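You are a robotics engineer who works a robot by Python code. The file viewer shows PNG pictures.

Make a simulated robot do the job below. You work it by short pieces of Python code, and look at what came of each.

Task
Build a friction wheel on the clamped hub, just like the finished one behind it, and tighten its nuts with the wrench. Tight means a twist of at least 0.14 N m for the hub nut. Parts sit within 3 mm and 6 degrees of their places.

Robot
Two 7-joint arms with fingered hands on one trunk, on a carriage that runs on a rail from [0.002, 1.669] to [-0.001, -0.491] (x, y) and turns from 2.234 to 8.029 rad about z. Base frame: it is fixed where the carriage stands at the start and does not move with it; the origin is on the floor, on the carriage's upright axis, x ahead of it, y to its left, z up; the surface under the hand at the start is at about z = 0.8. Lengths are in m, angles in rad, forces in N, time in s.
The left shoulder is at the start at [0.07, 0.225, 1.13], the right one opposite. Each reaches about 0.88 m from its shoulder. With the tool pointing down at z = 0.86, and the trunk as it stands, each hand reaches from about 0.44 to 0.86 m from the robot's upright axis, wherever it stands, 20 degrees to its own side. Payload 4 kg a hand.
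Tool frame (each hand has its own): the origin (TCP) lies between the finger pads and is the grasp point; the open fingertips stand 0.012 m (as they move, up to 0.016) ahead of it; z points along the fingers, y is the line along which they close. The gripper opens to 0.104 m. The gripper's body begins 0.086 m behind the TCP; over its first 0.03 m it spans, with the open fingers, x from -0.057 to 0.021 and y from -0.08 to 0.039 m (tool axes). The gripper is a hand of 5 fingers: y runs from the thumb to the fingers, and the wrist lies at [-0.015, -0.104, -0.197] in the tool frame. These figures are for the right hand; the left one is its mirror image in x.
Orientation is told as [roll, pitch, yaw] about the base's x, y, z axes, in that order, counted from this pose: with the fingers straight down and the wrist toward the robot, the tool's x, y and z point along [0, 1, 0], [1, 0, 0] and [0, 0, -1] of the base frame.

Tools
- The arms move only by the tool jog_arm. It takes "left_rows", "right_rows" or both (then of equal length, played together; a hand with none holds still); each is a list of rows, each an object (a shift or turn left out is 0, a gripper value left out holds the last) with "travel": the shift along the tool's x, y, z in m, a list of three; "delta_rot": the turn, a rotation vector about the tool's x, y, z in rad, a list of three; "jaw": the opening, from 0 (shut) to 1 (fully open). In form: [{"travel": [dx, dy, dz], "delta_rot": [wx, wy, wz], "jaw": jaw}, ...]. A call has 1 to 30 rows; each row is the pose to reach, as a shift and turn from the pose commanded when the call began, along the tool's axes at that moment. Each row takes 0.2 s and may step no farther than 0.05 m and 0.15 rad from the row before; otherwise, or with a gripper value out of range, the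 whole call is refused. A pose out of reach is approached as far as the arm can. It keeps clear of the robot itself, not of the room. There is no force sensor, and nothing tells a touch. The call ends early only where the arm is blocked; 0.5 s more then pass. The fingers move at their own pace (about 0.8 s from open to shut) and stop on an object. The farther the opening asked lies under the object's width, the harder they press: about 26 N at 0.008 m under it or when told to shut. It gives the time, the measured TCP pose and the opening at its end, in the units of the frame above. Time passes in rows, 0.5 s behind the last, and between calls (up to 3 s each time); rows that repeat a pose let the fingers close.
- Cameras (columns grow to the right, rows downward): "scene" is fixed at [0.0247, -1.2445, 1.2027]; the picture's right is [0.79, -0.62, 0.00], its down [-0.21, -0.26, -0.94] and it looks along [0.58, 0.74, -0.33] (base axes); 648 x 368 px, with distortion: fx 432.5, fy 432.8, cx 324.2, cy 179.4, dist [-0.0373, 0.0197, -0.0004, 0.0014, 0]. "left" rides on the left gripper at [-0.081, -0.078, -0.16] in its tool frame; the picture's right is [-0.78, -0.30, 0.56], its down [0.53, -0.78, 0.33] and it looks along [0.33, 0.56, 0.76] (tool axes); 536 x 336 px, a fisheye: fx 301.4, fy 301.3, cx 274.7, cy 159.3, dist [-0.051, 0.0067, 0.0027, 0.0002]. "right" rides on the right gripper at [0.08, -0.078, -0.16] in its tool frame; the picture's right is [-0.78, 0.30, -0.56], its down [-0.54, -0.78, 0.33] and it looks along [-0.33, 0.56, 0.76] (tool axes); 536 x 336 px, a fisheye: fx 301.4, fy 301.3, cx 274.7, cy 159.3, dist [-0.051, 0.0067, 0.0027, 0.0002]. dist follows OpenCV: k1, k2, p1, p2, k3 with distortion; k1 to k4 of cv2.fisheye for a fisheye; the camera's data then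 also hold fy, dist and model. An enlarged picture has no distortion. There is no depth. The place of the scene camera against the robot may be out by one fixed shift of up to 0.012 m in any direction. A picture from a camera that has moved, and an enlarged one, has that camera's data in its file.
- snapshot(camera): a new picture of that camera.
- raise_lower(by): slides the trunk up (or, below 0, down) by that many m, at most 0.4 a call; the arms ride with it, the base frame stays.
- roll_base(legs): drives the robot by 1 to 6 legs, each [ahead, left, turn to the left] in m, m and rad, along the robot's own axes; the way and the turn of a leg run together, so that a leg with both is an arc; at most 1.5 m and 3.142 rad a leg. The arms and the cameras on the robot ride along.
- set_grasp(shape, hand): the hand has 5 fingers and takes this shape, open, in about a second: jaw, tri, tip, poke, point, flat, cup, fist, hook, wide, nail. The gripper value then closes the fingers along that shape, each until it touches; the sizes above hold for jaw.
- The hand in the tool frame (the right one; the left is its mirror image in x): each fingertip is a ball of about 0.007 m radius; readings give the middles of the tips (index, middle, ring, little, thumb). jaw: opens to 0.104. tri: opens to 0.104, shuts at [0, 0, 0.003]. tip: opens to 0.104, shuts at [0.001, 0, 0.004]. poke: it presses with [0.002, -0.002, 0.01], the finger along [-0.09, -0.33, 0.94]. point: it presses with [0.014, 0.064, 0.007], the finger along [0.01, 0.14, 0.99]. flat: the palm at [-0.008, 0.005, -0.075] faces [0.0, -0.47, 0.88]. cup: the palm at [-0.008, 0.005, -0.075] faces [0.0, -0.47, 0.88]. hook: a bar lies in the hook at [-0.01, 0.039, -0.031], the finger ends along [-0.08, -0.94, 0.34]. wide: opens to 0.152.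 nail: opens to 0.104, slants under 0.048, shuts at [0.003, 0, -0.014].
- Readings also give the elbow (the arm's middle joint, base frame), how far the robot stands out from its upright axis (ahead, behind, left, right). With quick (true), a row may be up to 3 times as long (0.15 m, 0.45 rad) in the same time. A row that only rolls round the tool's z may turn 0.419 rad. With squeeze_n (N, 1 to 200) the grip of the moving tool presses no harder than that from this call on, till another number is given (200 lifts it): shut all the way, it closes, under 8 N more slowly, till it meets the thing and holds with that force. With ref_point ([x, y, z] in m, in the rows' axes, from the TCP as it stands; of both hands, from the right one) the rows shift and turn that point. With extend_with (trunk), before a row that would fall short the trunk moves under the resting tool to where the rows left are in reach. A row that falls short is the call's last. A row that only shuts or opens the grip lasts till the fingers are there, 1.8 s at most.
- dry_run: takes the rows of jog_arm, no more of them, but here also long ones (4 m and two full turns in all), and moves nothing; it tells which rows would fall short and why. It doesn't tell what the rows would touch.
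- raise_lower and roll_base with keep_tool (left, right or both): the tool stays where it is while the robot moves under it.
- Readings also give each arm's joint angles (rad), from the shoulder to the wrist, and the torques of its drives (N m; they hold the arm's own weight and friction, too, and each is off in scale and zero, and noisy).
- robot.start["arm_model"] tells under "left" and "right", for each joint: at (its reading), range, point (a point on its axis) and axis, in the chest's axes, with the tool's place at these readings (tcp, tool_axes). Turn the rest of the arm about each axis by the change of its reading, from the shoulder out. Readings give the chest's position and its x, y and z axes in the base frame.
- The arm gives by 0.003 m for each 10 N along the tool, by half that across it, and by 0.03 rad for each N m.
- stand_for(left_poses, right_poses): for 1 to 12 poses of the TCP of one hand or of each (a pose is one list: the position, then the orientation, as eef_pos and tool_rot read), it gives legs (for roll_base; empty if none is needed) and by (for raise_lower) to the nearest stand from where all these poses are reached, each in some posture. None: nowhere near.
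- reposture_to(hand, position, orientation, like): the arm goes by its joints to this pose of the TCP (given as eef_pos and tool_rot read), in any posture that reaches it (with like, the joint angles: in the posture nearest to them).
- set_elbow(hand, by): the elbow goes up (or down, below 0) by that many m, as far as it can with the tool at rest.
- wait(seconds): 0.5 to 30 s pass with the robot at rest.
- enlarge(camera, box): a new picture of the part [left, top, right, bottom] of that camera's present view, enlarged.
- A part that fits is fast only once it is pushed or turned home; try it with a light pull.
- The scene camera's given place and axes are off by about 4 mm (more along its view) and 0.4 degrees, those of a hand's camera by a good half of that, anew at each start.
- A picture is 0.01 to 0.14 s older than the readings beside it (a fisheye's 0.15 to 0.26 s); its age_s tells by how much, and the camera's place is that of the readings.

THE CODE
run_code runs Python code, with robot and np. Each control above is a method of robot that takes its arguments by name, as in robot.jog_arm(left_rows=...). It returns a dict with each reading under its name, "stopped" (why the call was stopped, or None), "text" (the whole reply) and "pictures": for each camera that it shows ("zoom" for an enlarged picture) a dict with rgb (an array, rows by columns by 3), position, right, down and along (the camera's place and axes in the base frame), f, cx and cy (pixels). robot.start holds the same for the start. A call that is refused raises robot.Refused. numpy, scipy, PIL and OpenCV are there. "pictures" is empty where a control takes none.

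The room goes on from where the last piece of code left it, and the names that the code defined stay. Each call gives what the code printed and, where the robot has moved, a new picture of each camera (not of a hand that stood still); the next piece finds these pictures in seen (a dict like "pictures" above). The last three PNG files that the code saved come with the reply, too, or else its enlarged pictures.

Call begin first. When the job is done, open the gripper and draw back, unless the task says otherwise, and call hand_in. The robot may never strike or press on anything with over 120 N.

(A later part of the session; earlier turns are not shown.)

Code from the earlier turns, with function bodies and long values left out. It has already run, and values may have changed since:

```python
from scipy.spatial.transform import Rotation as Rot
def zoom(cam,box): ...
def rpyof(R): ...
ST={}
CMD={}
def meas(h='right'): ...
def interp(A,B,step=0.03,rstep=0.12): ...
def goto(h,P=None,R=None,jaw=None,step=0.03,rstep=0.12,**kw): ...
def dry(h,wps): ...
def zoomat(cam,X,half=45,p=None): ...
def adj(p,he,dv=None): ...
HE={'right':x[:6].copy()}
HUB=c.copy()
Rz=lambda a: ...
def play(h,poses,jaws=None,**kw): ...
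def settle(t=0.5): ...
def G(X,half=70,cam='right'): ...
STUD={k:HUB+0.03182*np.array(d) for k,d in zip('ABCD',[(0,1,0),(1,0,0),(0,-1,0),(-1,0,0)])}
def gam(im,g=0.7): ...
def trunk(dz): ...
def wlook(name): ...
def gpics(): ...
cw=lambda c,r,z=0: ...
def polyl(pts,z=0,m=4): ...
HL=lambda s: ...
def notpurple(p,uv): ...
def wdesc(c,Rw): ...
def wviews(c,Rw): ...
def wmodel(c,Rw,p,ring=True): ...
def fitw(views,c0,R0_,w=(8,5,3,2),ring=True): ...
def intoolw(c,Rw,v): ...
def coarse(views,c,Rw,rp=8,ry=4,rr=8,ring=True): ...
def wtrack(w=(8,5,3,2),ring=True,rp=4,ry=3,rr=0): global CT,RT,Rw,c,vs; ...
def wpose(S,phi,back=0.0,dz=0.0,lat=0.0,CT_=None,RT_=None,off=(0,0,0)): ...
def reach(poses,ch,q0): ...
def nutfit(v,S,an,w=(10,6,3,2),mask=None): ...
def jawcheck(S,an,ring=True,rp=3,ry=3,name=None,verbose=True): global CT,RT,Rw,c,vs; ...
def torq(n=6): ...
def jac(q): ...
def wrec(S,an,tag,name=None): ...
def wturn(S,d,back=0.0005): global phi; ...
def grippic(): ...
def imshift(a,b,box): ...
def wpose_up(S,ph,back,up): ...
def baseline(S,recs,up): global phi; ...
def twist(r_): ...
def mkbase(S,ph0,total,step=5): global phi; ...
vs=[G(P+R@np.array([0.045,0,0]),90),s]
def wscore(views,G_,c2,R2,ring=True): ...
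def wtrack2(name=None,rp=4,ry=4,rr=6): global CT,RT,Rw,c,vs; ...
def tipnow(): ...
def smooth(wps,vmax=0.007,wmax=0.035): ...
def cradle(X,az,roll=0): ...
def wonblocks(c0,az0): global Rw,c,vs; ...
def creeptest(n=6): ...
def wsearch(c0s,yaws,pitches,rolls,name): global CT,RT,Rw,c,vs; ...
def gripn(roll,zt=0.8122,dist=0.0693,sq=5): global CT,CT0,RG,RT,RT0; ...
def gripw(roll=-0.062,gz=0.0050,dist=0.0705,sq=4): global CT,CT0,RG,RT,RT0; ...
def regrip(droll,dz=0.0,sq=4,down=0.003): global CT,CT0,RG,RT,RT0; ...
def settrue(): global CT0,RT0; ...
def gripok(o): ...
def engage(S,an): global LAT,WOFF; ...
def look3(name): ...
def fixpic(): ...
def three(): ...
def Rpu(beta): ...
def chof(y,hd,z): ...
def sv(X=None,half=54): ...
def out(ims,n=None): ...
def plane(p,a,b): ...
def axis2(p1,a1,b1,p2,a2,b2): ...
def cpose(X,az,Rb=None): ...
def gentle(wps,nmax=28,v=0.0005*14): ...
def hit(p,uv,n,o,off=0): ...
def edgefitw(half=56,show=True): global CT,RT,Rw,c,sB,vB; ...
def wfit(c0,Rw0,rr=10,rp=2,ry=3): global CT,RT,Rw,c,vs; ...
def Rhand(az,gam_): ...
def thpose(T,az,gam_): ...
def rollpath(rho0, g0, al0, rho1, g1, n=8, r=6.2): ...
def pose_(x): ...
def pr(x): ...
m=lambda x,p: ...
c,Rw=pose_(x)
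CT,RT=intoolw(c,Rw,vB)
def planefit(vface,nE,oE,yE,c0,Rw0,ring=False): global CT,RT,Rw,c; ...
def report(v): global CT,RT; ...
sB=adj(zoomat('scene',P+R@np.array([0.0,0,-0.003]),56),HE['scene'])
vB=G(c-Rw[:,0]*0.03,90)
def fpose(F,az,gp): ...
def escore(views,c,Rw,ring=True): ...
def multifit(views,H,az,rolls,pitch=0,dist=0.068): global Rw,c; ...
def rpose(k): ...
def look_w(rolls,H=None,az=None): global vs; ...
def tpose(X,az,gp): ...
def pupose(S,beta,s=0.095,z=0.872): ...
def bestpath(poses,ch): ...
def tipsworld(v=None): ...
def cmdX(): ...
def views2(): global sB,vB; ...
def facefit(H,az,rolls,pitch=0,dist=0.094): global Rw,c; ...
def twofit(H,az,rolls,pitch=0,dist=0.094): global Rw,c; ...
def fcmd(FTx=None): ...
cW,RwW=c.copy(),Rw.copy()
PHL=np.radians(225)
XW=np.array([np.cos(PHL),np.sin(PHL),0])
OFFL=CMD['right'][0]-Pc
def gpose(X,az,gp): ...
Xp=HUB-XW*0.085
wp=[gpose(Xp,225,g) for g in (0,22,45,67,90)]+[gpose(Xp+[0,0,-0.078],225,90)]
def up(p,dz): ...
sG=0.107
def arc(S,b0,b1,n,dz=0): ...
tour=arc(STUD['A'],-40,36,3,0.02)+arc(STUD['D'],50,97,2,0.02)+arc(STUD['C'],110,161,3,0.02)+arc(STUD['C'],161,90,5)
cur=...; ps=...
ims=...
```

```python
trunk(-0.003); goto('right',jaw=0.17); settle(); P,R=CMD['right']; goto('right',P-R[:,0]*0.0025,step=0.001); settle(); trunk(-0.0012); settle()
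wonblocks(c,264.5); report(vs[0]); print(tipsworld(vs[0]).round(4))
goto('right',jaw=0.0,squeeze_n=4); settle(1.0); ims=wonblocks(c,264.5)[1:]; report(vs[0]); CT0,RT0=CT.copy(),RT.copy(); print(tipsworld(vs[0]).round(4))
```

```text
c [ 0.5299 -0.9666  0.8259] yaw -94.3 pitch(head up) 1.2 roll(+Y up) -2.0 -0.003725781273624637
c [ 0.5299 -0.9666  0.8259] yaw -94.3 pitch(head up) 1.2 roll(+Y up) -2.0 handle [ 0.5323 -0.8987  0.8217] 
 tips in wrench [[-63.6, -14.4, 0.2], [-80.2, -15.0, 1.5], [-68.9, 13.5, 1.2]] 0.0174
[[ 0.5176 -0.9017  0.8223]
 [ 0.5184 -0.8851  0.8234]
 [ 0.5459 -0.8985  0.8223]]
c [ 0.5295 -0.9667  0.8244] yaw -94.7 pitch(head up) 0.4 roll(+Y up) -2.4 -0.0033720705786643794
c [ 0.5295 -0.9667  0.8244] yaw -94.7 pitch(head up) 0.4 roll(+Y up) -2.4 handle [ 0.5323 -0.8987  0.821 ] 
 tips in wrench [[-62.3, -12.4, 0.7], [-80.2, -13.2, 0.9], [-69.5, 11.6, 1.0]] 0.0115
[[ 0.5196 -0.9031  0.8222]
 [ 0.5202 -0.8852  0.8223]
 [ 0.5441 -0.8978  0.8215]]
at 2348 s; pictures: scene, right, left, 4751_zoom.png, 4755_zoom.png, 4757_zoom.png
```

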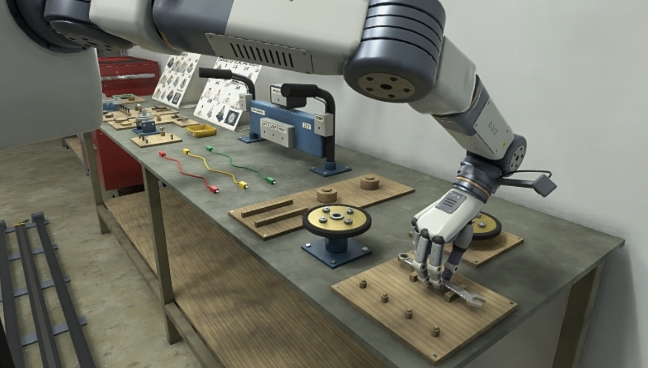

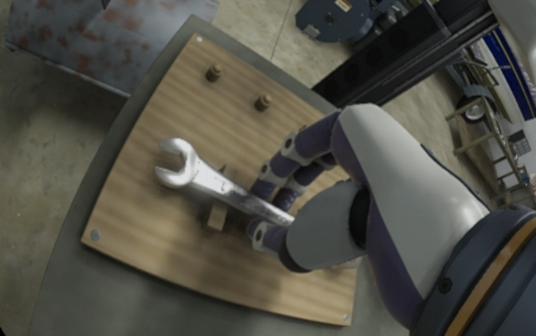

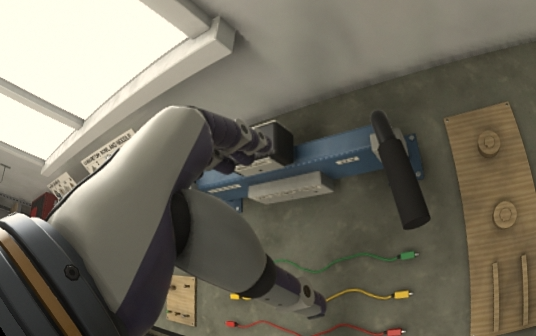

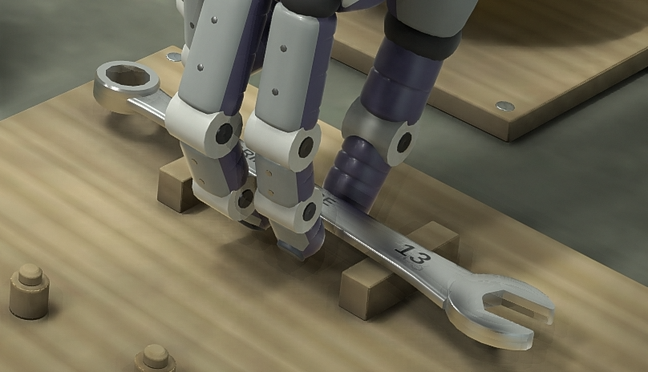

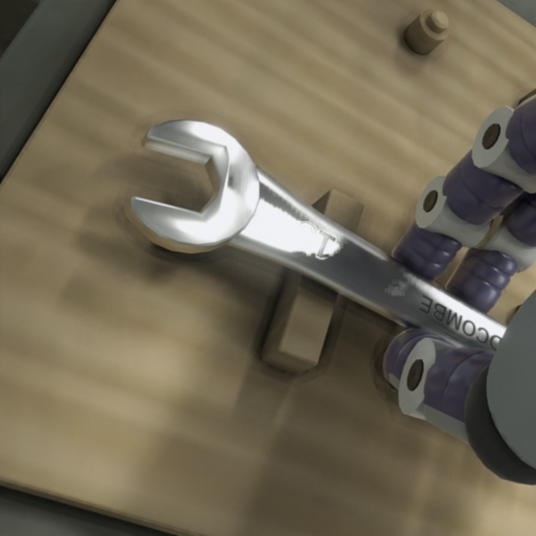

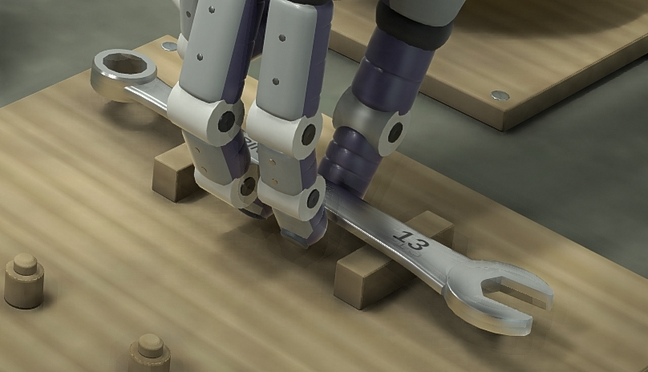

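```python
trunk(0.004); ims=[]; rr=[]
for k in range(2):
    settle(1.0); ims+=wtrack(rp=3,ry=2,rr=5)[1:]; rr.append(np.degrees(Rot.from_matrix(RT0.T@RT).as_rotvec()))
report(vs[0]); ok=abs(rr[-1][0])<4 and abs(rr[-1][0]-rr[0][0])<0.8 and abs(rr[-1][1])<2.0 and ST['right_opening']>0.007
JL=HUB+XW*0.022
if ok:
    Rl=Rz(PHL)@RT0.T; Rl=Rl@Rot.from_rotvec([0,0,0]).as_matrix(); P,R=CMD['right']
    Rl=Rz(PHL-np.arctan2((R@RT)[1,0],(R@RT)[0,0]))@R
    Pl=np.array([JL[0],JL[1],0])-Rl@CT+OFFL; Pl[2]=0.8905
    wps=[(P+[0,0,0.03],R),(P+[0,0.03,0.075],R),(Pl+[0,0,0.012],Rl),(Pl,Rl)]
    ps=[];cur=CMD['right']
    for w_ in wps: ps+=interp(cur,w_,0.0005,0.0025); cur=w_
    N=len(ps); n=30; t=np.arange(1,n+1)/n; vel=np.minimum(1,np.minimum(t,1-t+1/n)/0.3); s_=np.cumsum(vel); s_=np.clip(np.round(s_/s_[-1]*N).astype(int)-1,0,N-1)
    play('right',[ps[j] for j in s_]); settle()
    print(ST['right_opening']); ims+=wtrack(rp=3,ry=3,rr=5); report(vs[0])
print(ok,out(ims,2))
```

```text
c [ 0.5282 -0.9663  0.8271] yaw -96.7 pitch(head up) 0.4 roll(+Y up) -6.6 skew -3.1 in tool [70.9 -2.9  1.3] [-4.3  0.1 -2.1] open 0.0093
c [ 0.5281 -0.9664  0.8272] yaw -97.2 pitch(head up) 0.6 roll(+Y up) -8.1 skew -1.4 in tool [70.9 -2.8  1.2] [-5.8 -0.1 -2.6] open 0.0094
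c [ 0.5281 -0.9664  0.8272] yaw -97.2 pitch(head up) 0.6 roll(+Y up) -8.1 handle [ 0.5336 -0.8985  0.8238] 
 tips in wrench [[-62.3, -12.7, -1.1], [-79.5, -14.1, -0.5], [-69.8, 11.6, 2.3]] 0.0094
False p41.png
at 2351 s; pictures: scene, right, left, p41.png
```

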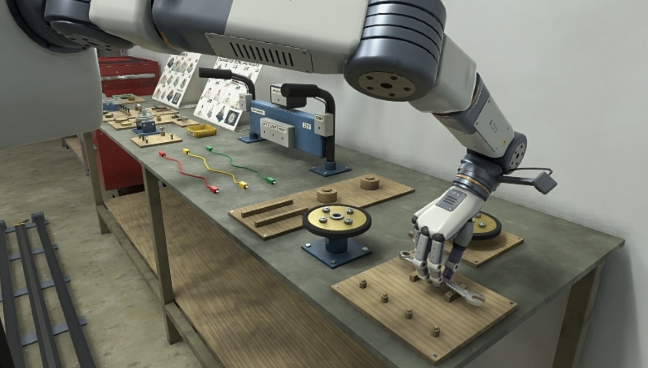

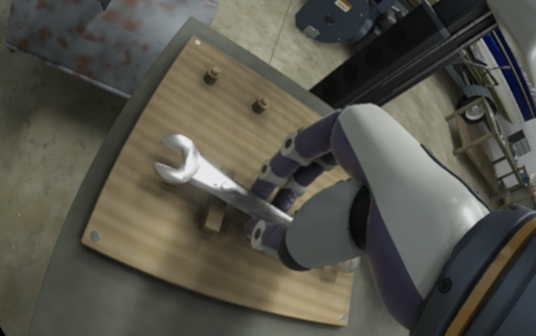

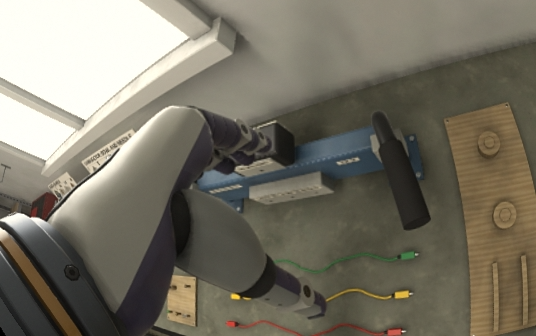

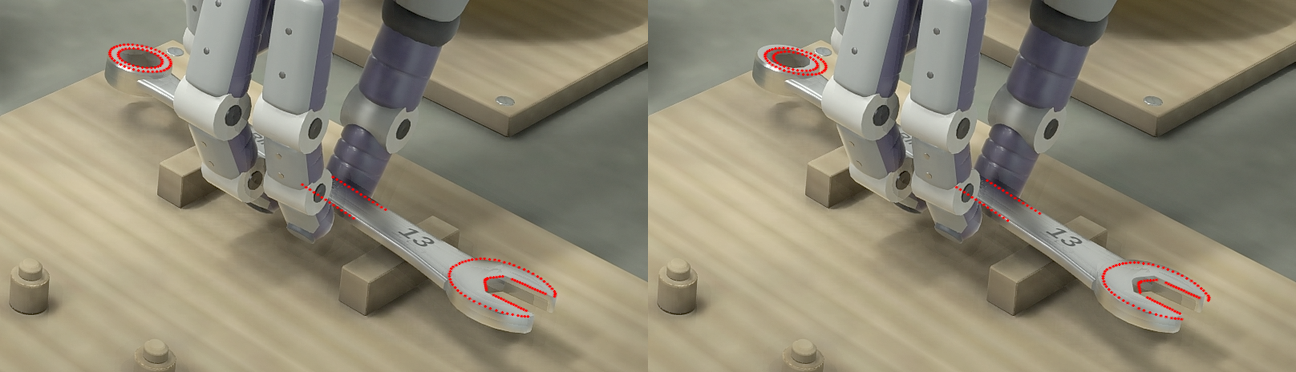

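```python
def reclose(droll,dz,sq,down=0.004):
    global CT0,RT0
    trunk(-down); goto('right',jaw=0.19); settle()
    P,R=CMD['right']; piv=P+R@np.array([0,0,0.004]); R2=R@Rot.from_rotvec([droll,0,0]).as_matrix()
    if droll: goto('right',piv-R2@np.array([0,0,0.004]),R2); settle()
    wonblocks(c,np.degrees(np.arctan2(Rw[1,0],Rw[0,0]))); report(vs[0]); t=tipsworld(vs[0]); print(t.round(4))
    if dz: trunk(dz); settle()
    goto('right',jaw=0.0,squeeze_n=sq); settle(1.0); wonblocks(c,np.degrees(np.arctan2(Rw[1,0],Rw[0,0]))); report(vs[0]); CT0,RT0=CT.copy(),RT.copy(); print(tipsworld(vs[0]).round(4),rpyof(meas()[1]).round(3))
def lifttest(n=3):
    trunk(0.004); ims=[]; rr=[]
    for k in range(n):
        settle(1.0); ims+=wtrack(rp=3,ry=2,rr=5)[1:]; rr.append(np.degrees(Rot.from_matrix(RT0.T@RT).as_rotvec()))
    report(vs[0]); return ims,np.array(rr)
reclose(-0.012,0.0003,3); ims,rr=lifttest(); print(out(ims))
```

```text
c [ 0.5282 -0.9647  0.8238] yaw -95.6 pitch(head up) 0.1 roll(+Y up) -1.8 -0.0010538403234083222
c [ 0.5282 -0.9647  0.8238] yaw -95.6 pitch(head up) 0.1 roll(+Y up) -1.8 handle [ 0.5322 -0.8967  0.8208] 
 tips in wrench [[-64.0, -18.1, 0.9], [-80.3, -17.8, 1.1], [-71.4, 16.7, 0.7]] 0.0186
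[[ 0.5148 -0.8999  0.8222]
 [ 0.5167 -0.8837  0.8223]
 [ 0.5501 -0.8959  0.8208]]
c [ 0.5255 -0.9654  0.8252] yaw -97.8 pitch(head up) 0.5 roll(+Y up) 2.0 -0.0019055286924484721
c [ 0.5255 -0.9654  0.8252] yaw -97.8 pitch(head up) 0.5 roll(+Y up) 2.0 handle [ 0.5324 -0.8977  0.8215] 
 tips in wrench [[-63.1, -13.4, 1.2], [-80.1, -13.8, 2.5], [-72.4, 12.0, -0.5]] 0.0088
[[ 0.519  -0.9013  0.8224]
 [ 0.5209 -0.8844  0.8235]
 [ 0.5455 -0.8955  0.8215]] [ 0.007 -0.077  3.035]
c [ 0.5259 -0.9669  0.8286] yaw -97.9 pitch(head up) 0.6 roll(+Y up) 2.2 skew -3.5 in tool [72.  -0.9 -0.1] [ 0.2 -0.   0. ] open 0.0088
c [ 0.526  -0.9668  0.8285] yaw -99.3 pitch(head up) 0.9 roll(+Y up) 2.0 skew -3.4 in tool [71.9 -0.9 -0. ] [-0.  -0.4 -1.4] open 0.0088
c [ 0.5278 -0.9666  0.8262] yaw -97.2 pitch(head up) -0.9 roll(+Y up) -3.8 skew 0.3 in tool [71.3 -2.9  2.2] [-5.8  1.5  0.7] open 0.0081
c [ 0.5278 -0.9666  0.8262] yaw -97.2 pitch(head up) -0.9 roll(+Y up) -3.8 handle [ 0.5335 -0.8987  0.8245] 
 tips in wrench [[-62.7, -14.4, -0.2], [-79.8, -14.7, 0.6], [-72.3, 12.0, -0.5]] 0.0081
p42.png
at 2361 s; pictures: scene, p42.png
```

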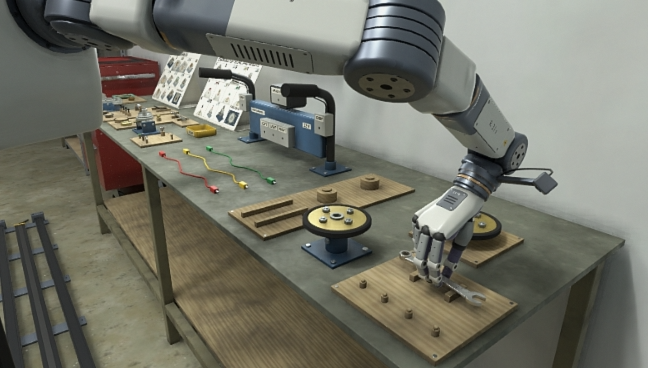

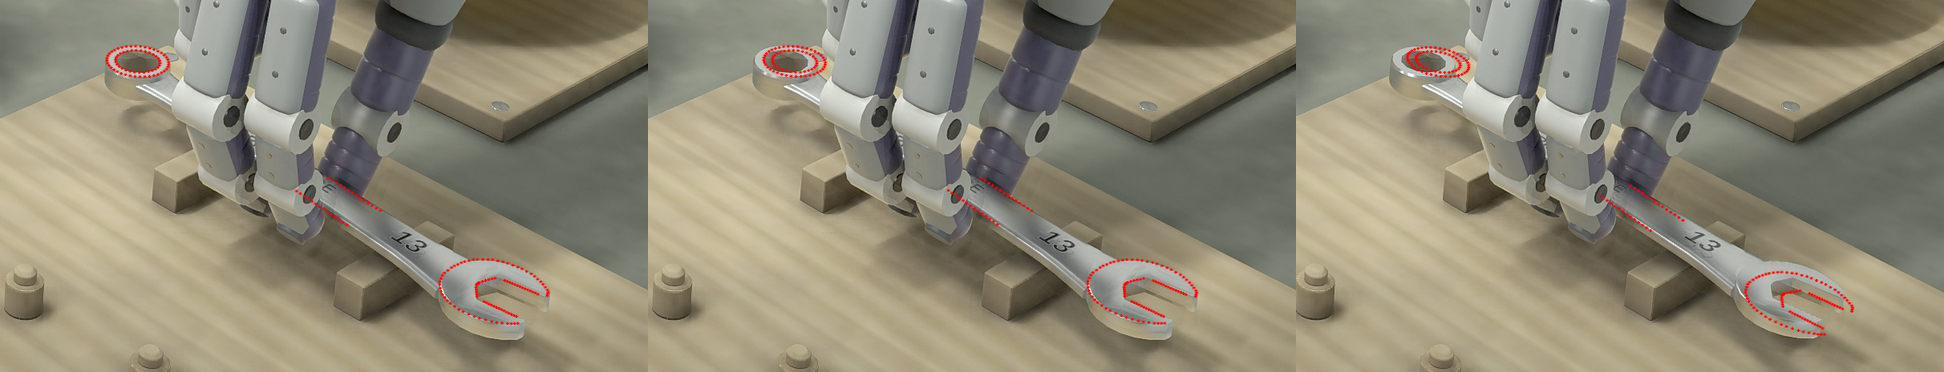

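```python
trunk(-0.004); goto('right',jaw=0.2,squeeze_n=200); settle()
wonblocks([0.527,-0.9665,0.8235],263); report(vs[0])
X=cmdX(); t=tipsworld(vs[0]); mid=(t[:2].mean(0)+t[2])/2; offX=X-mid; print(offX)
H=c+Rw@np.array([-0.066,-0.0026,-0.003]); H[2]=0.8205; az=np.degrees(np.arctan2(Rw[1,0],Rw[0,0]))%360
play('right',interp(CMD['right'],tpose(H+offX,az,6),0.0015,0.03)); settle(); t=tipsworld(); print(t.round(4))
trunk(0.8172-t[:2,2].mean()); settle()
ims=wonblocks(c,az); report(vs[0]); print(tipsworld(vs[0]).round(4)); print(out([ims[0][80:452],ims[1]]))
```

```text
c [ 0.5273 -0.9667  0.8233] yaw -96.8 pitch(head up) 0.1 roll(+Y up) -1.7 -0.0029791316925807903
c [ 0.5273 -0.9667  0.8233] yaw -96.8 pitch(head up) 0.1 roll(+Y up) -1.7 handle [ 0.5327 -0.8988  0.8202] 
 tips in wrench [[-62.1, -19.4, 2.0], [-79.8, -17.5, 1.6], [-71.9, 17.8, 0.4]] 0.0187
[0.004  0.0043 0.0002]
[[ 0.5122 -0.9073  0.819 ]
 [ 0.5165 -0.8899  0.8188]
 [ 0.5502 -0.9024  0.823 ]]
c [ 0.5278 -0.9664  0.8231] yaw -96.7 pitch(head up) 0.0 roll(+Y up) -1.8 -0.002837407675902553
c [ 0.5278 -0.9664  0.8231] yaw -96.7 pitch(head up) 0.0 roll(+Y up) -1.8 handle [ 0.5331 -0.8985  0.8202] 
 tips in wrench [[-57.3, -20.2, -4.1], [-75.0, -18.1, -4.1], [-66.6, 16.8, 1.0]] 0.0192
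[[ 0.512  -0.9066  0.8171]
 [ 0.5162 -0.8893  0.817 ]
 [ 0.5499 -0.9017  0.821 ]]
p43.png
at 2367 s; pictures: scene, right, left, p43.png
```

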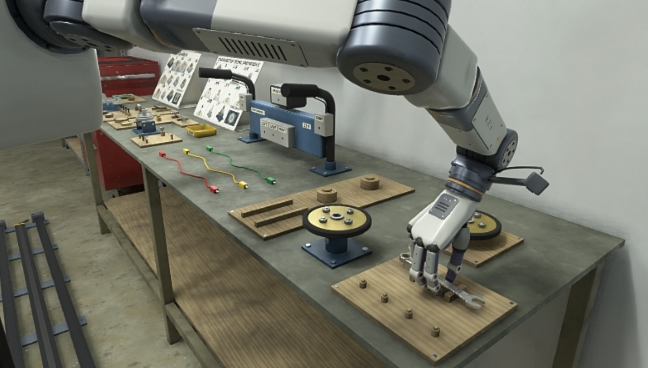

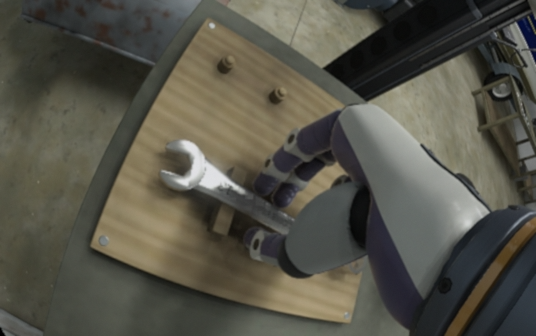

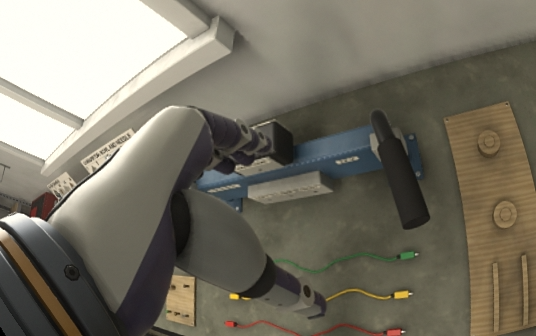

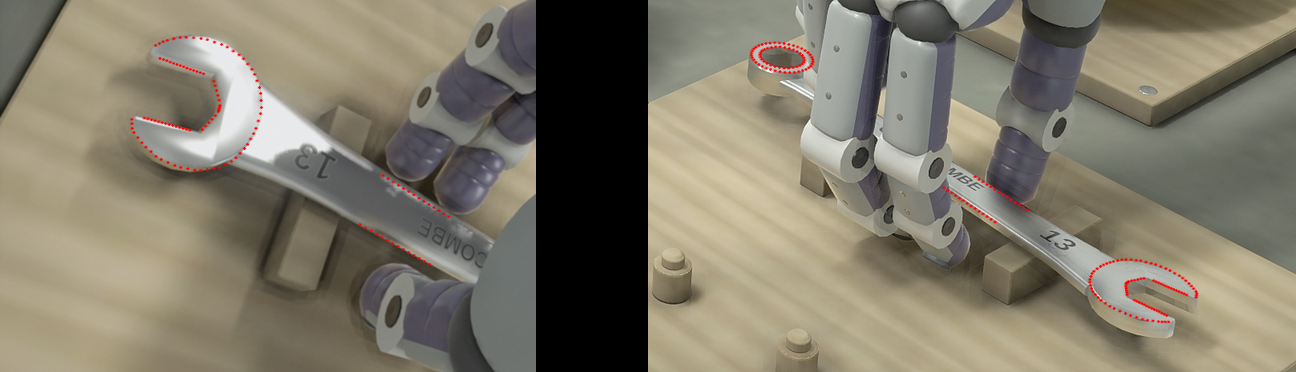

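```python
goto('right',jaw=0.12); settle(); goto('right',jaw=0.0,squeeze_n=6); settle(1.5); print(ST['right_opening'],(np.array(ST['right_fingertips'])[[0,1,4]]*1000).round(1).tolist())
def views3():
    global sB,vB
    P,R=meas(); sB=adj(zoomat('scene',P+R@np.array([-0.004,0,0]),60),HE['scene']); vB=G(P+R@np.array([0.035,0,0]),90); return [gam(sB['rgb']),gam(vB['rgb'])]
ims=views3()
if ST['right_opening']<0.005:
    trunk(0.006); settle(1.0); ims+=views3()
print(out(ims,2))
```

```text
0.0058 [[8.5, 6.5, 2.8], [-9.4, 7.6, 2.0], [-0.9, -5.2, 0.3]]
p44.png
at 2371 s; pictures: scene, right, p44.png
```

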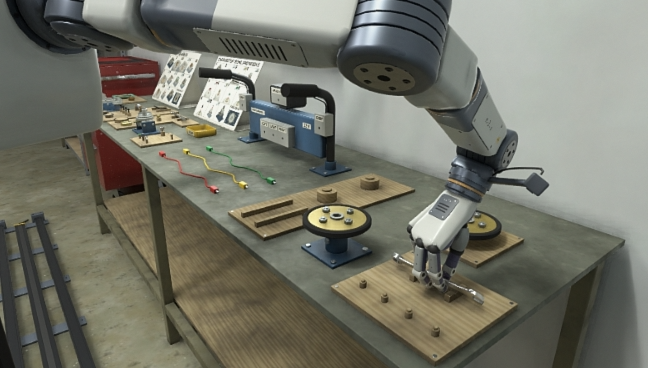

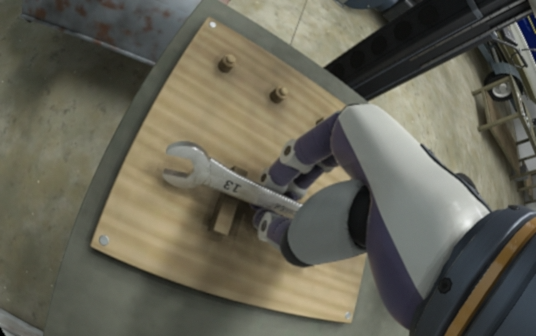

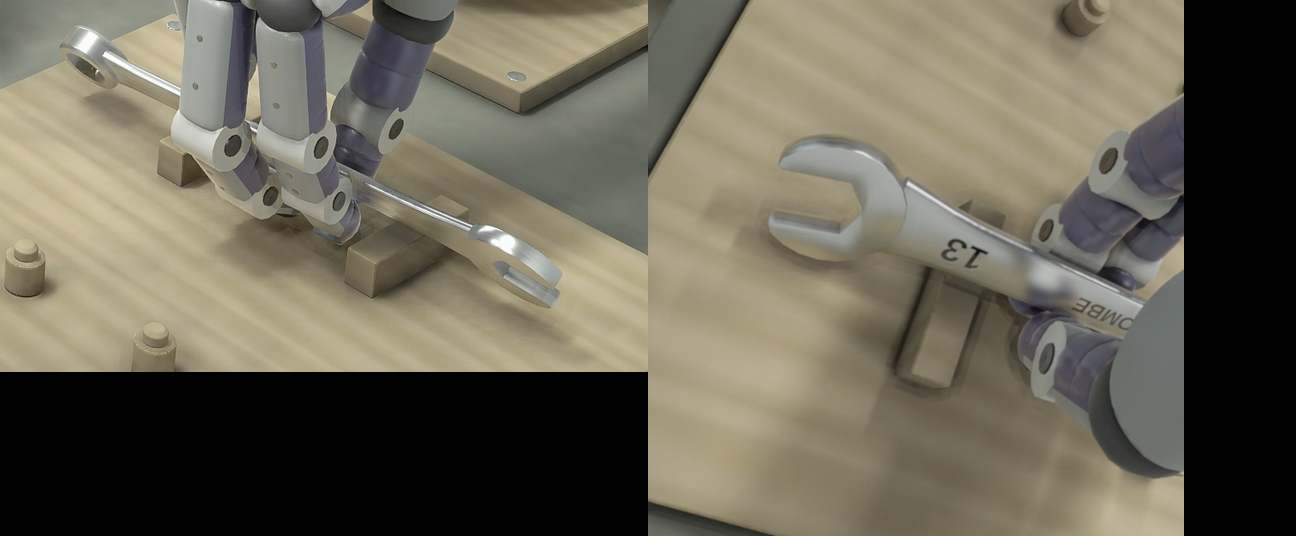

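```python
trunk(0.006); settle(1.0); ims=views3(); print(ST['right_opening'])
P,R=CMD['right']; X=P+R@np.array([0,0.002,-0.005]); R2=R@Rot.from_rotvec([np.radians(8),0,0]).as_matrix()
gentle([(X-R2@np.array([0,0.002,-0.005]),R2)]); settle(1.0); ims+=views3(); print(ST['right_opening'],rpyof(meas()[1]))
print(out(ims,2))
```

```text
0.0044
0.0033 [0.002 0.241 3.02 ]
p45.png
at 2377 s; pictures: scene, right, left, p45.png
```

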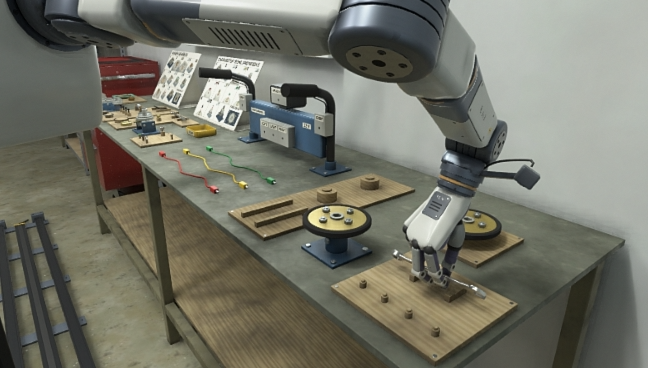

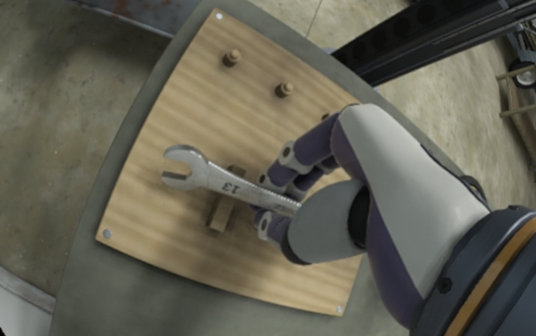

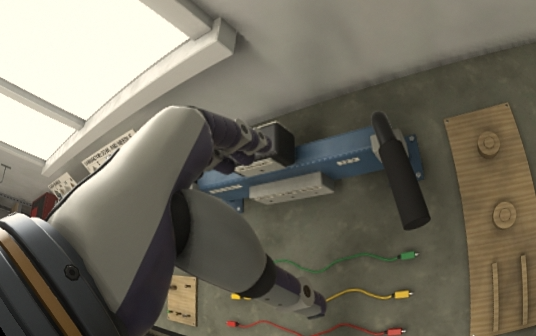

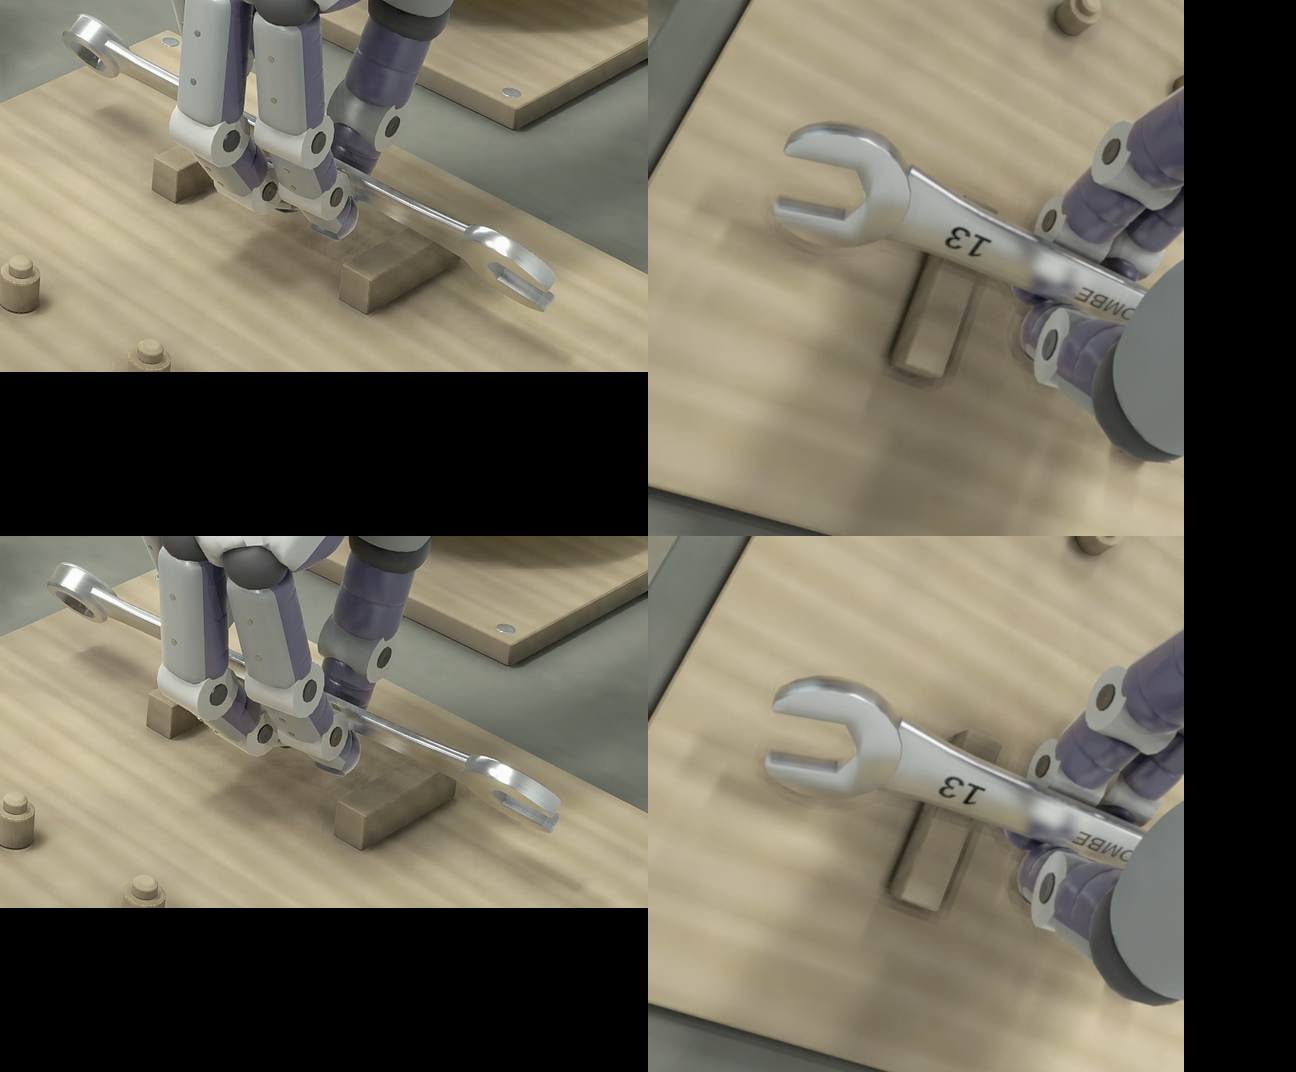

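```python
settle(3); print(ST['right_opening']); fa=fixpic()
P,R=CMD['right']; HT=np.array([0,0.002,-0.005]); X=P+R@HT+[0,0,0.004]; ims=[gam(fa)]
for a in (4,-4,0):
    R2=Rot.from_rotvec([np.radians(a),0,0]).as_matrix()@R; gentle([(X-R2@HT,R2)]); settle(); ims.append(gam(fixpic())); print(ST['right_opening'])
ims+=views3(); print(out(ims,3))
```

```text
0.0025
0.0023
0.0
0.0
p46.png
at 2388 s; pictures: scene, right, p46.png
```

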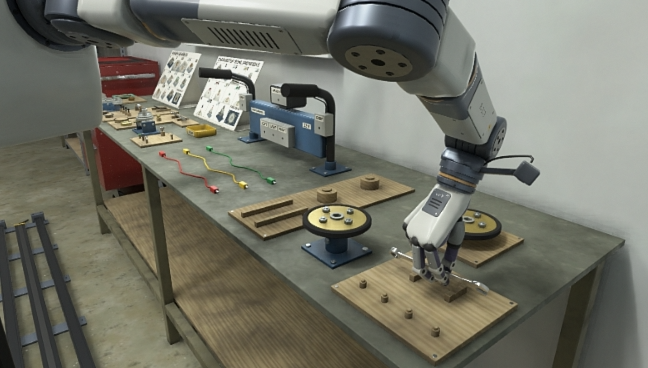

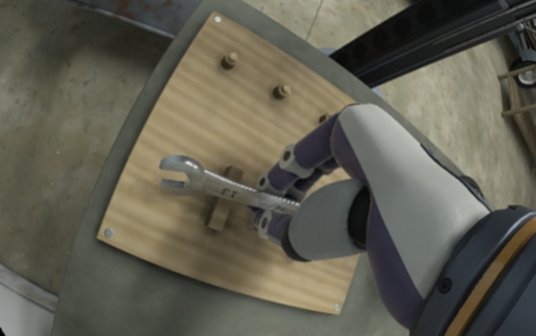

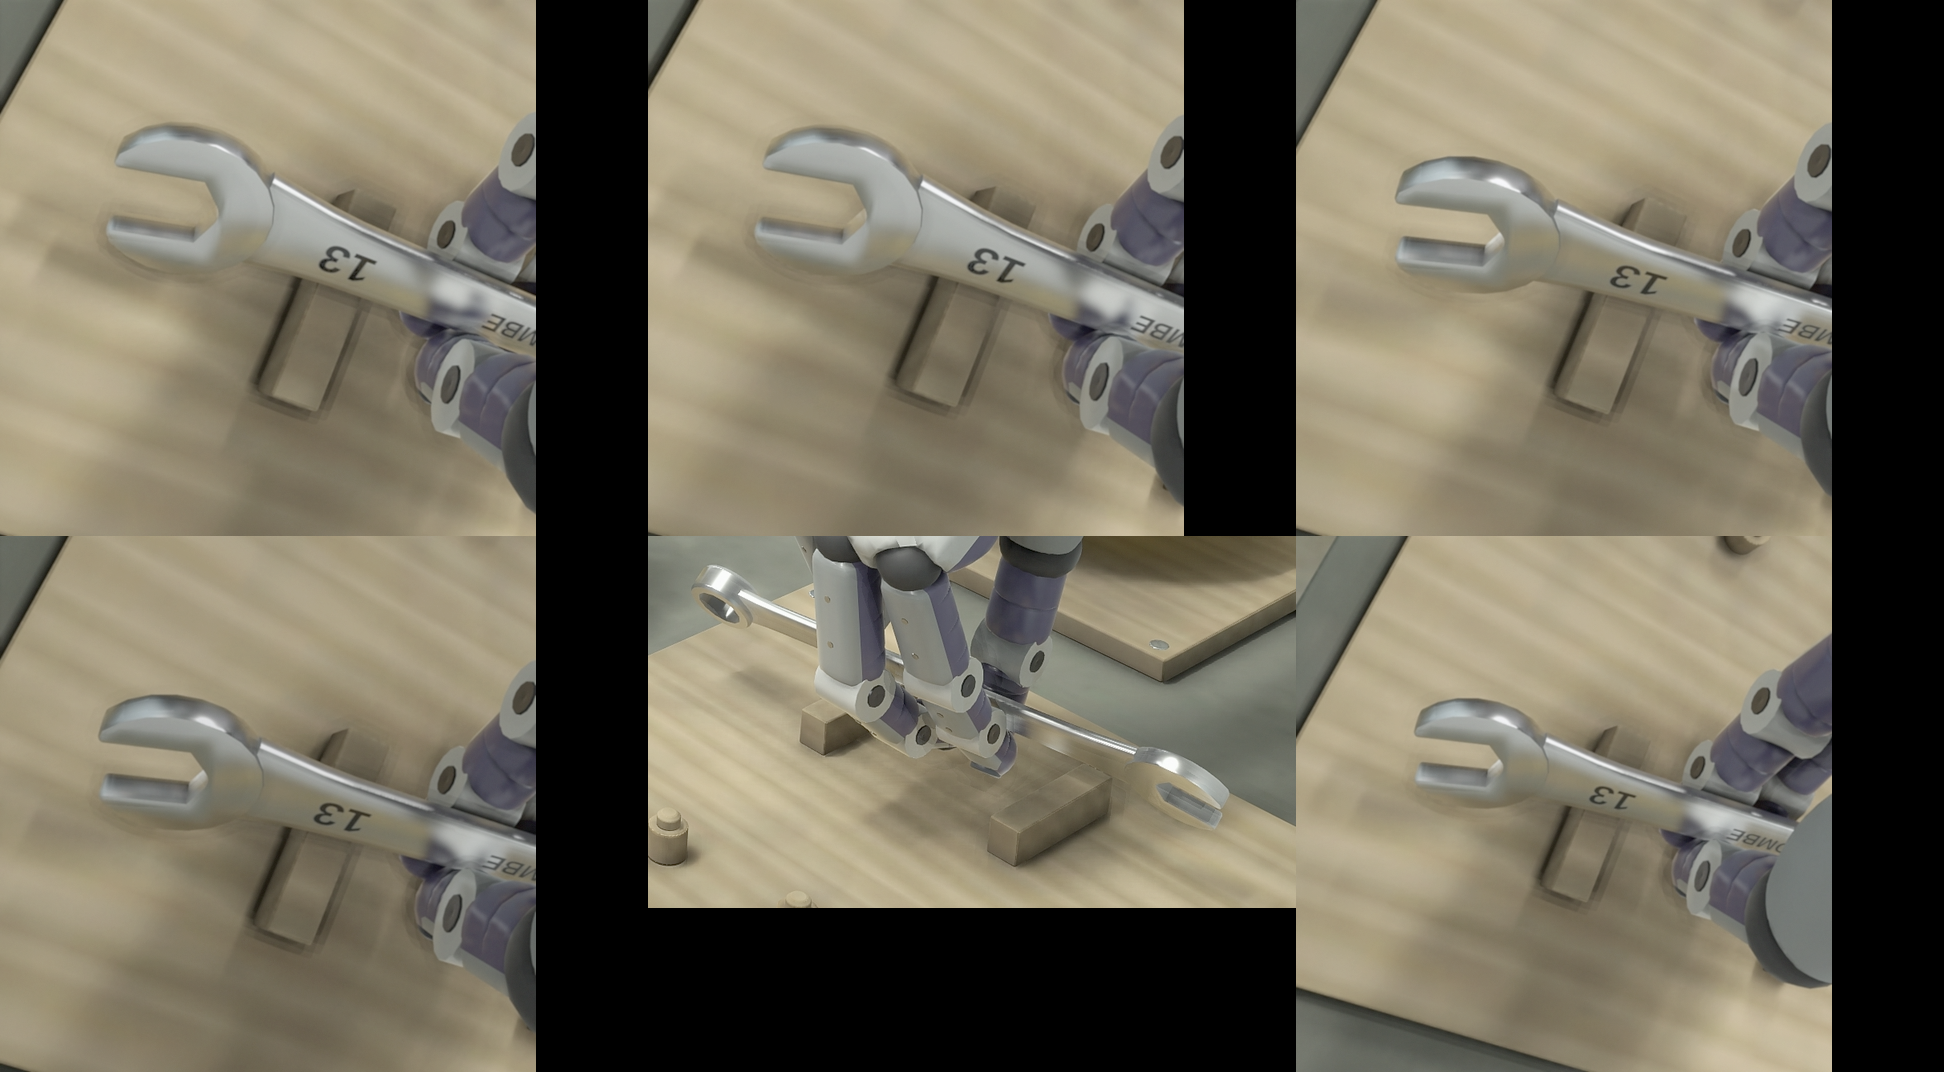

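```python
nE,oE=plane(sB,(750-648,596-536),(1060-648,723-536))
ims=facefit([0.532,-0.900,0.838],276,[-55,-62,-70],pitch=0,dist=0.067); print(out(ims)); print(CT,RT.round(2),tipsworld(vB).round(4))
```

```text
-55 3.75 c [ 0.5349 -0.9667  0.8445] yaw -89.4 pitch(head up) 5.2 roll(+Y up) -63.0 [-0.01 -0.  ]
   -62 3.76 c [ 0.5347 -0.9668  0.8444] yaw -89.5 pitch(head up) 5.3 roll(+Y up) -64.6 [-0.03  0.01]
   -70 3.77 c [ 0.5346 -0.9667  0.8444] yaw -89.5 pitch(head up) 5.3 roll(+Y up) -64.5 [-0.02  0.01]
c [ 0.5346 -0.9667  0.8444] yaw -89.5 pitch(head up) 5.3 roll(+Y up) -64.5 handle [ 0.5302 -0.899   0.8392] 
 tips in wrench [[-60.5, 8.5, -9.4], [-77.9, 6.8, -9.0], [-69.1, 7.2, 0.8]] 0.0
p47.png
[ 0.0659 -0.0151 -0.007 ] [[ 0.99  0.03 -0.15]
 [-0.15 -0.2  -0.97]
 [-0.05  0.98 -0.19]] [[ 0.5265 -0.9078  0.8283]
 [ 0.5261 -0.8903  0.8284]
 [ 0.5352 -0.8986  0.8329]]
at 2388 s; pictures: p47.png
```

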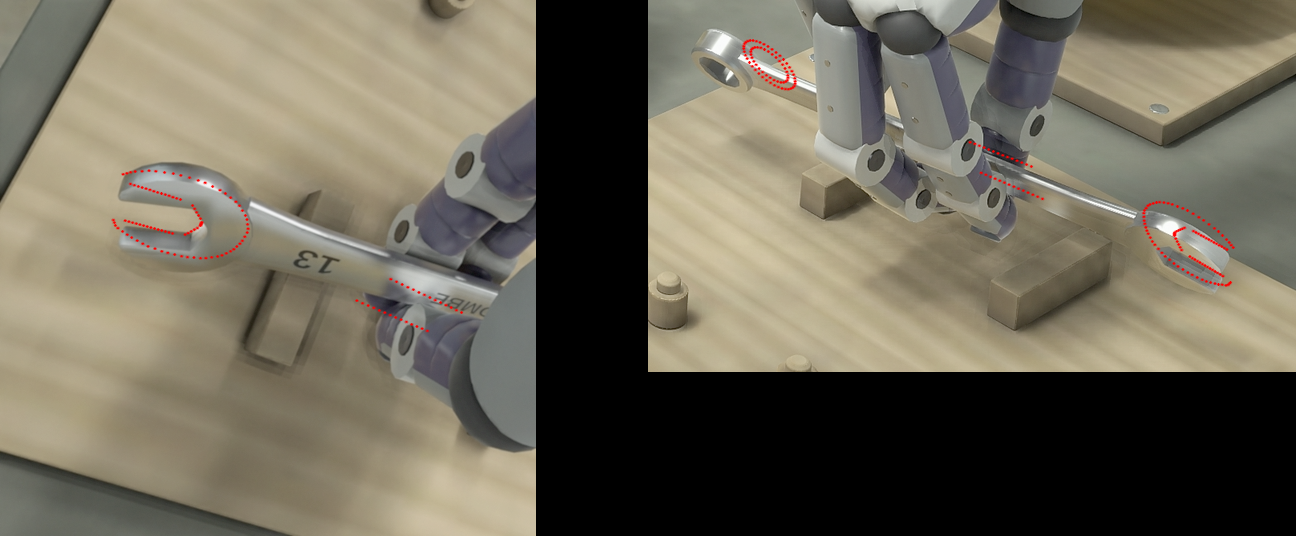

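```python
trunk(-0.004); P,R=CMD['right']; X=P+R@HT; R2=R@Rot.from_rotvec([np.radians(-10),0,0]).as_matrix(); gentle([(X-R2@HT,R2)])
goto('right',jaw=0.032,squeeze_n=200); settle(1.0); ims=views3(); print(ST['right_opening'],(np.array(ST['right_fingertips'])[[0,1,4]]*1000).round(1).tolist())
settle(2.0); ims+=views3(); print(ST['right_opening'],(np.array(ST['right_fingertips'])[[0,1,4]]*1000).round(1).tolist()); print(out(ims,2))
```

```text
0.0021 [[10.0, 6.1, 4.3], [-9.1, 9.9, 3.5], [-0.6, -5.7, 1.9]]
0.0024 [[10.0, 6.1, 4.3], [-9.1, 9.9, 3.5], [-0.6, -5.7, 1.9]]
p48.png
at 2395 s; pictures: scene, right, left, p48.png
```

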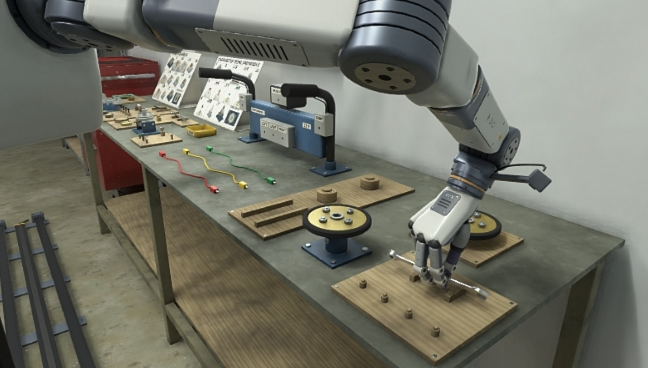

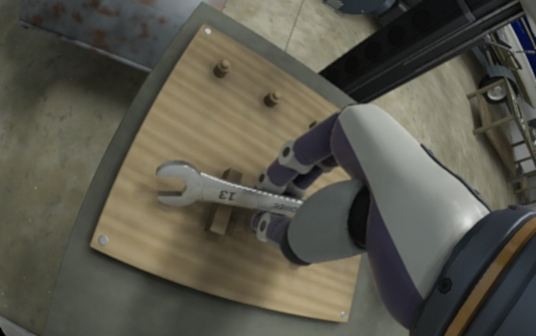

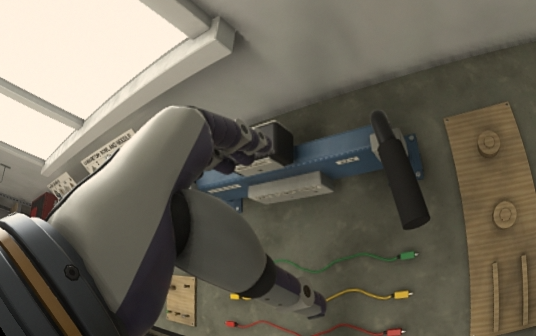

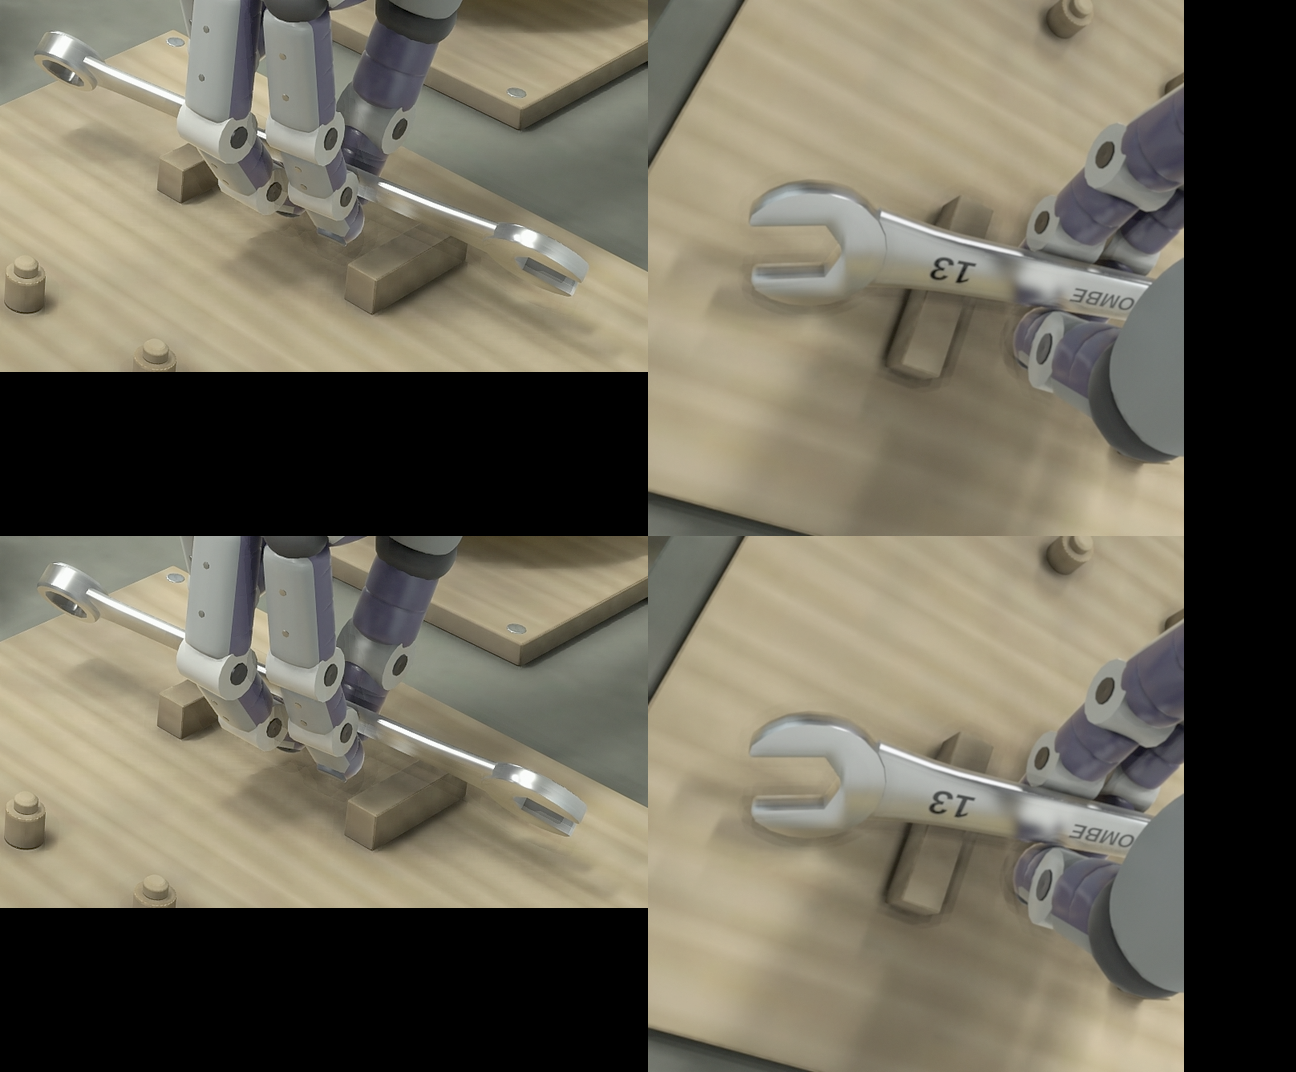

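```python
trunk(-0.002); goto('right',jaw=0.063); settle(1.0); ims=views3(); print(ST['right_opening'],(np.array(ST['right_fingertips'])[[0,1,4]]*1000).round(1).tolist(),tipsworld(vB).round(4))
settle(2.0); ims+=views3(); print(ST['right_opening'],(np.array(ST['right_fingertips'])[[0,1,4]]*1000).round(1).tolist()); print(out(ims,2))
```

```text
0.006 [[9.0, 8.2, 4.6], [-8.0, 9.9, 2.9], [0.2, -7.9, 1.8]] [[ 0.5222 -0.9079  0.8206]
 [ 0.5224 -0.8908  0.8221]
 [ 0.5389 -0.9011  0.8246]]
0.007 [[9.0, 8.2, 4.6], [-9.2, 10.0, 3.0], [0.2, -7.9, 1.8]]
p49.png
at 2399 s; pictures: scene, right, p49.png
```

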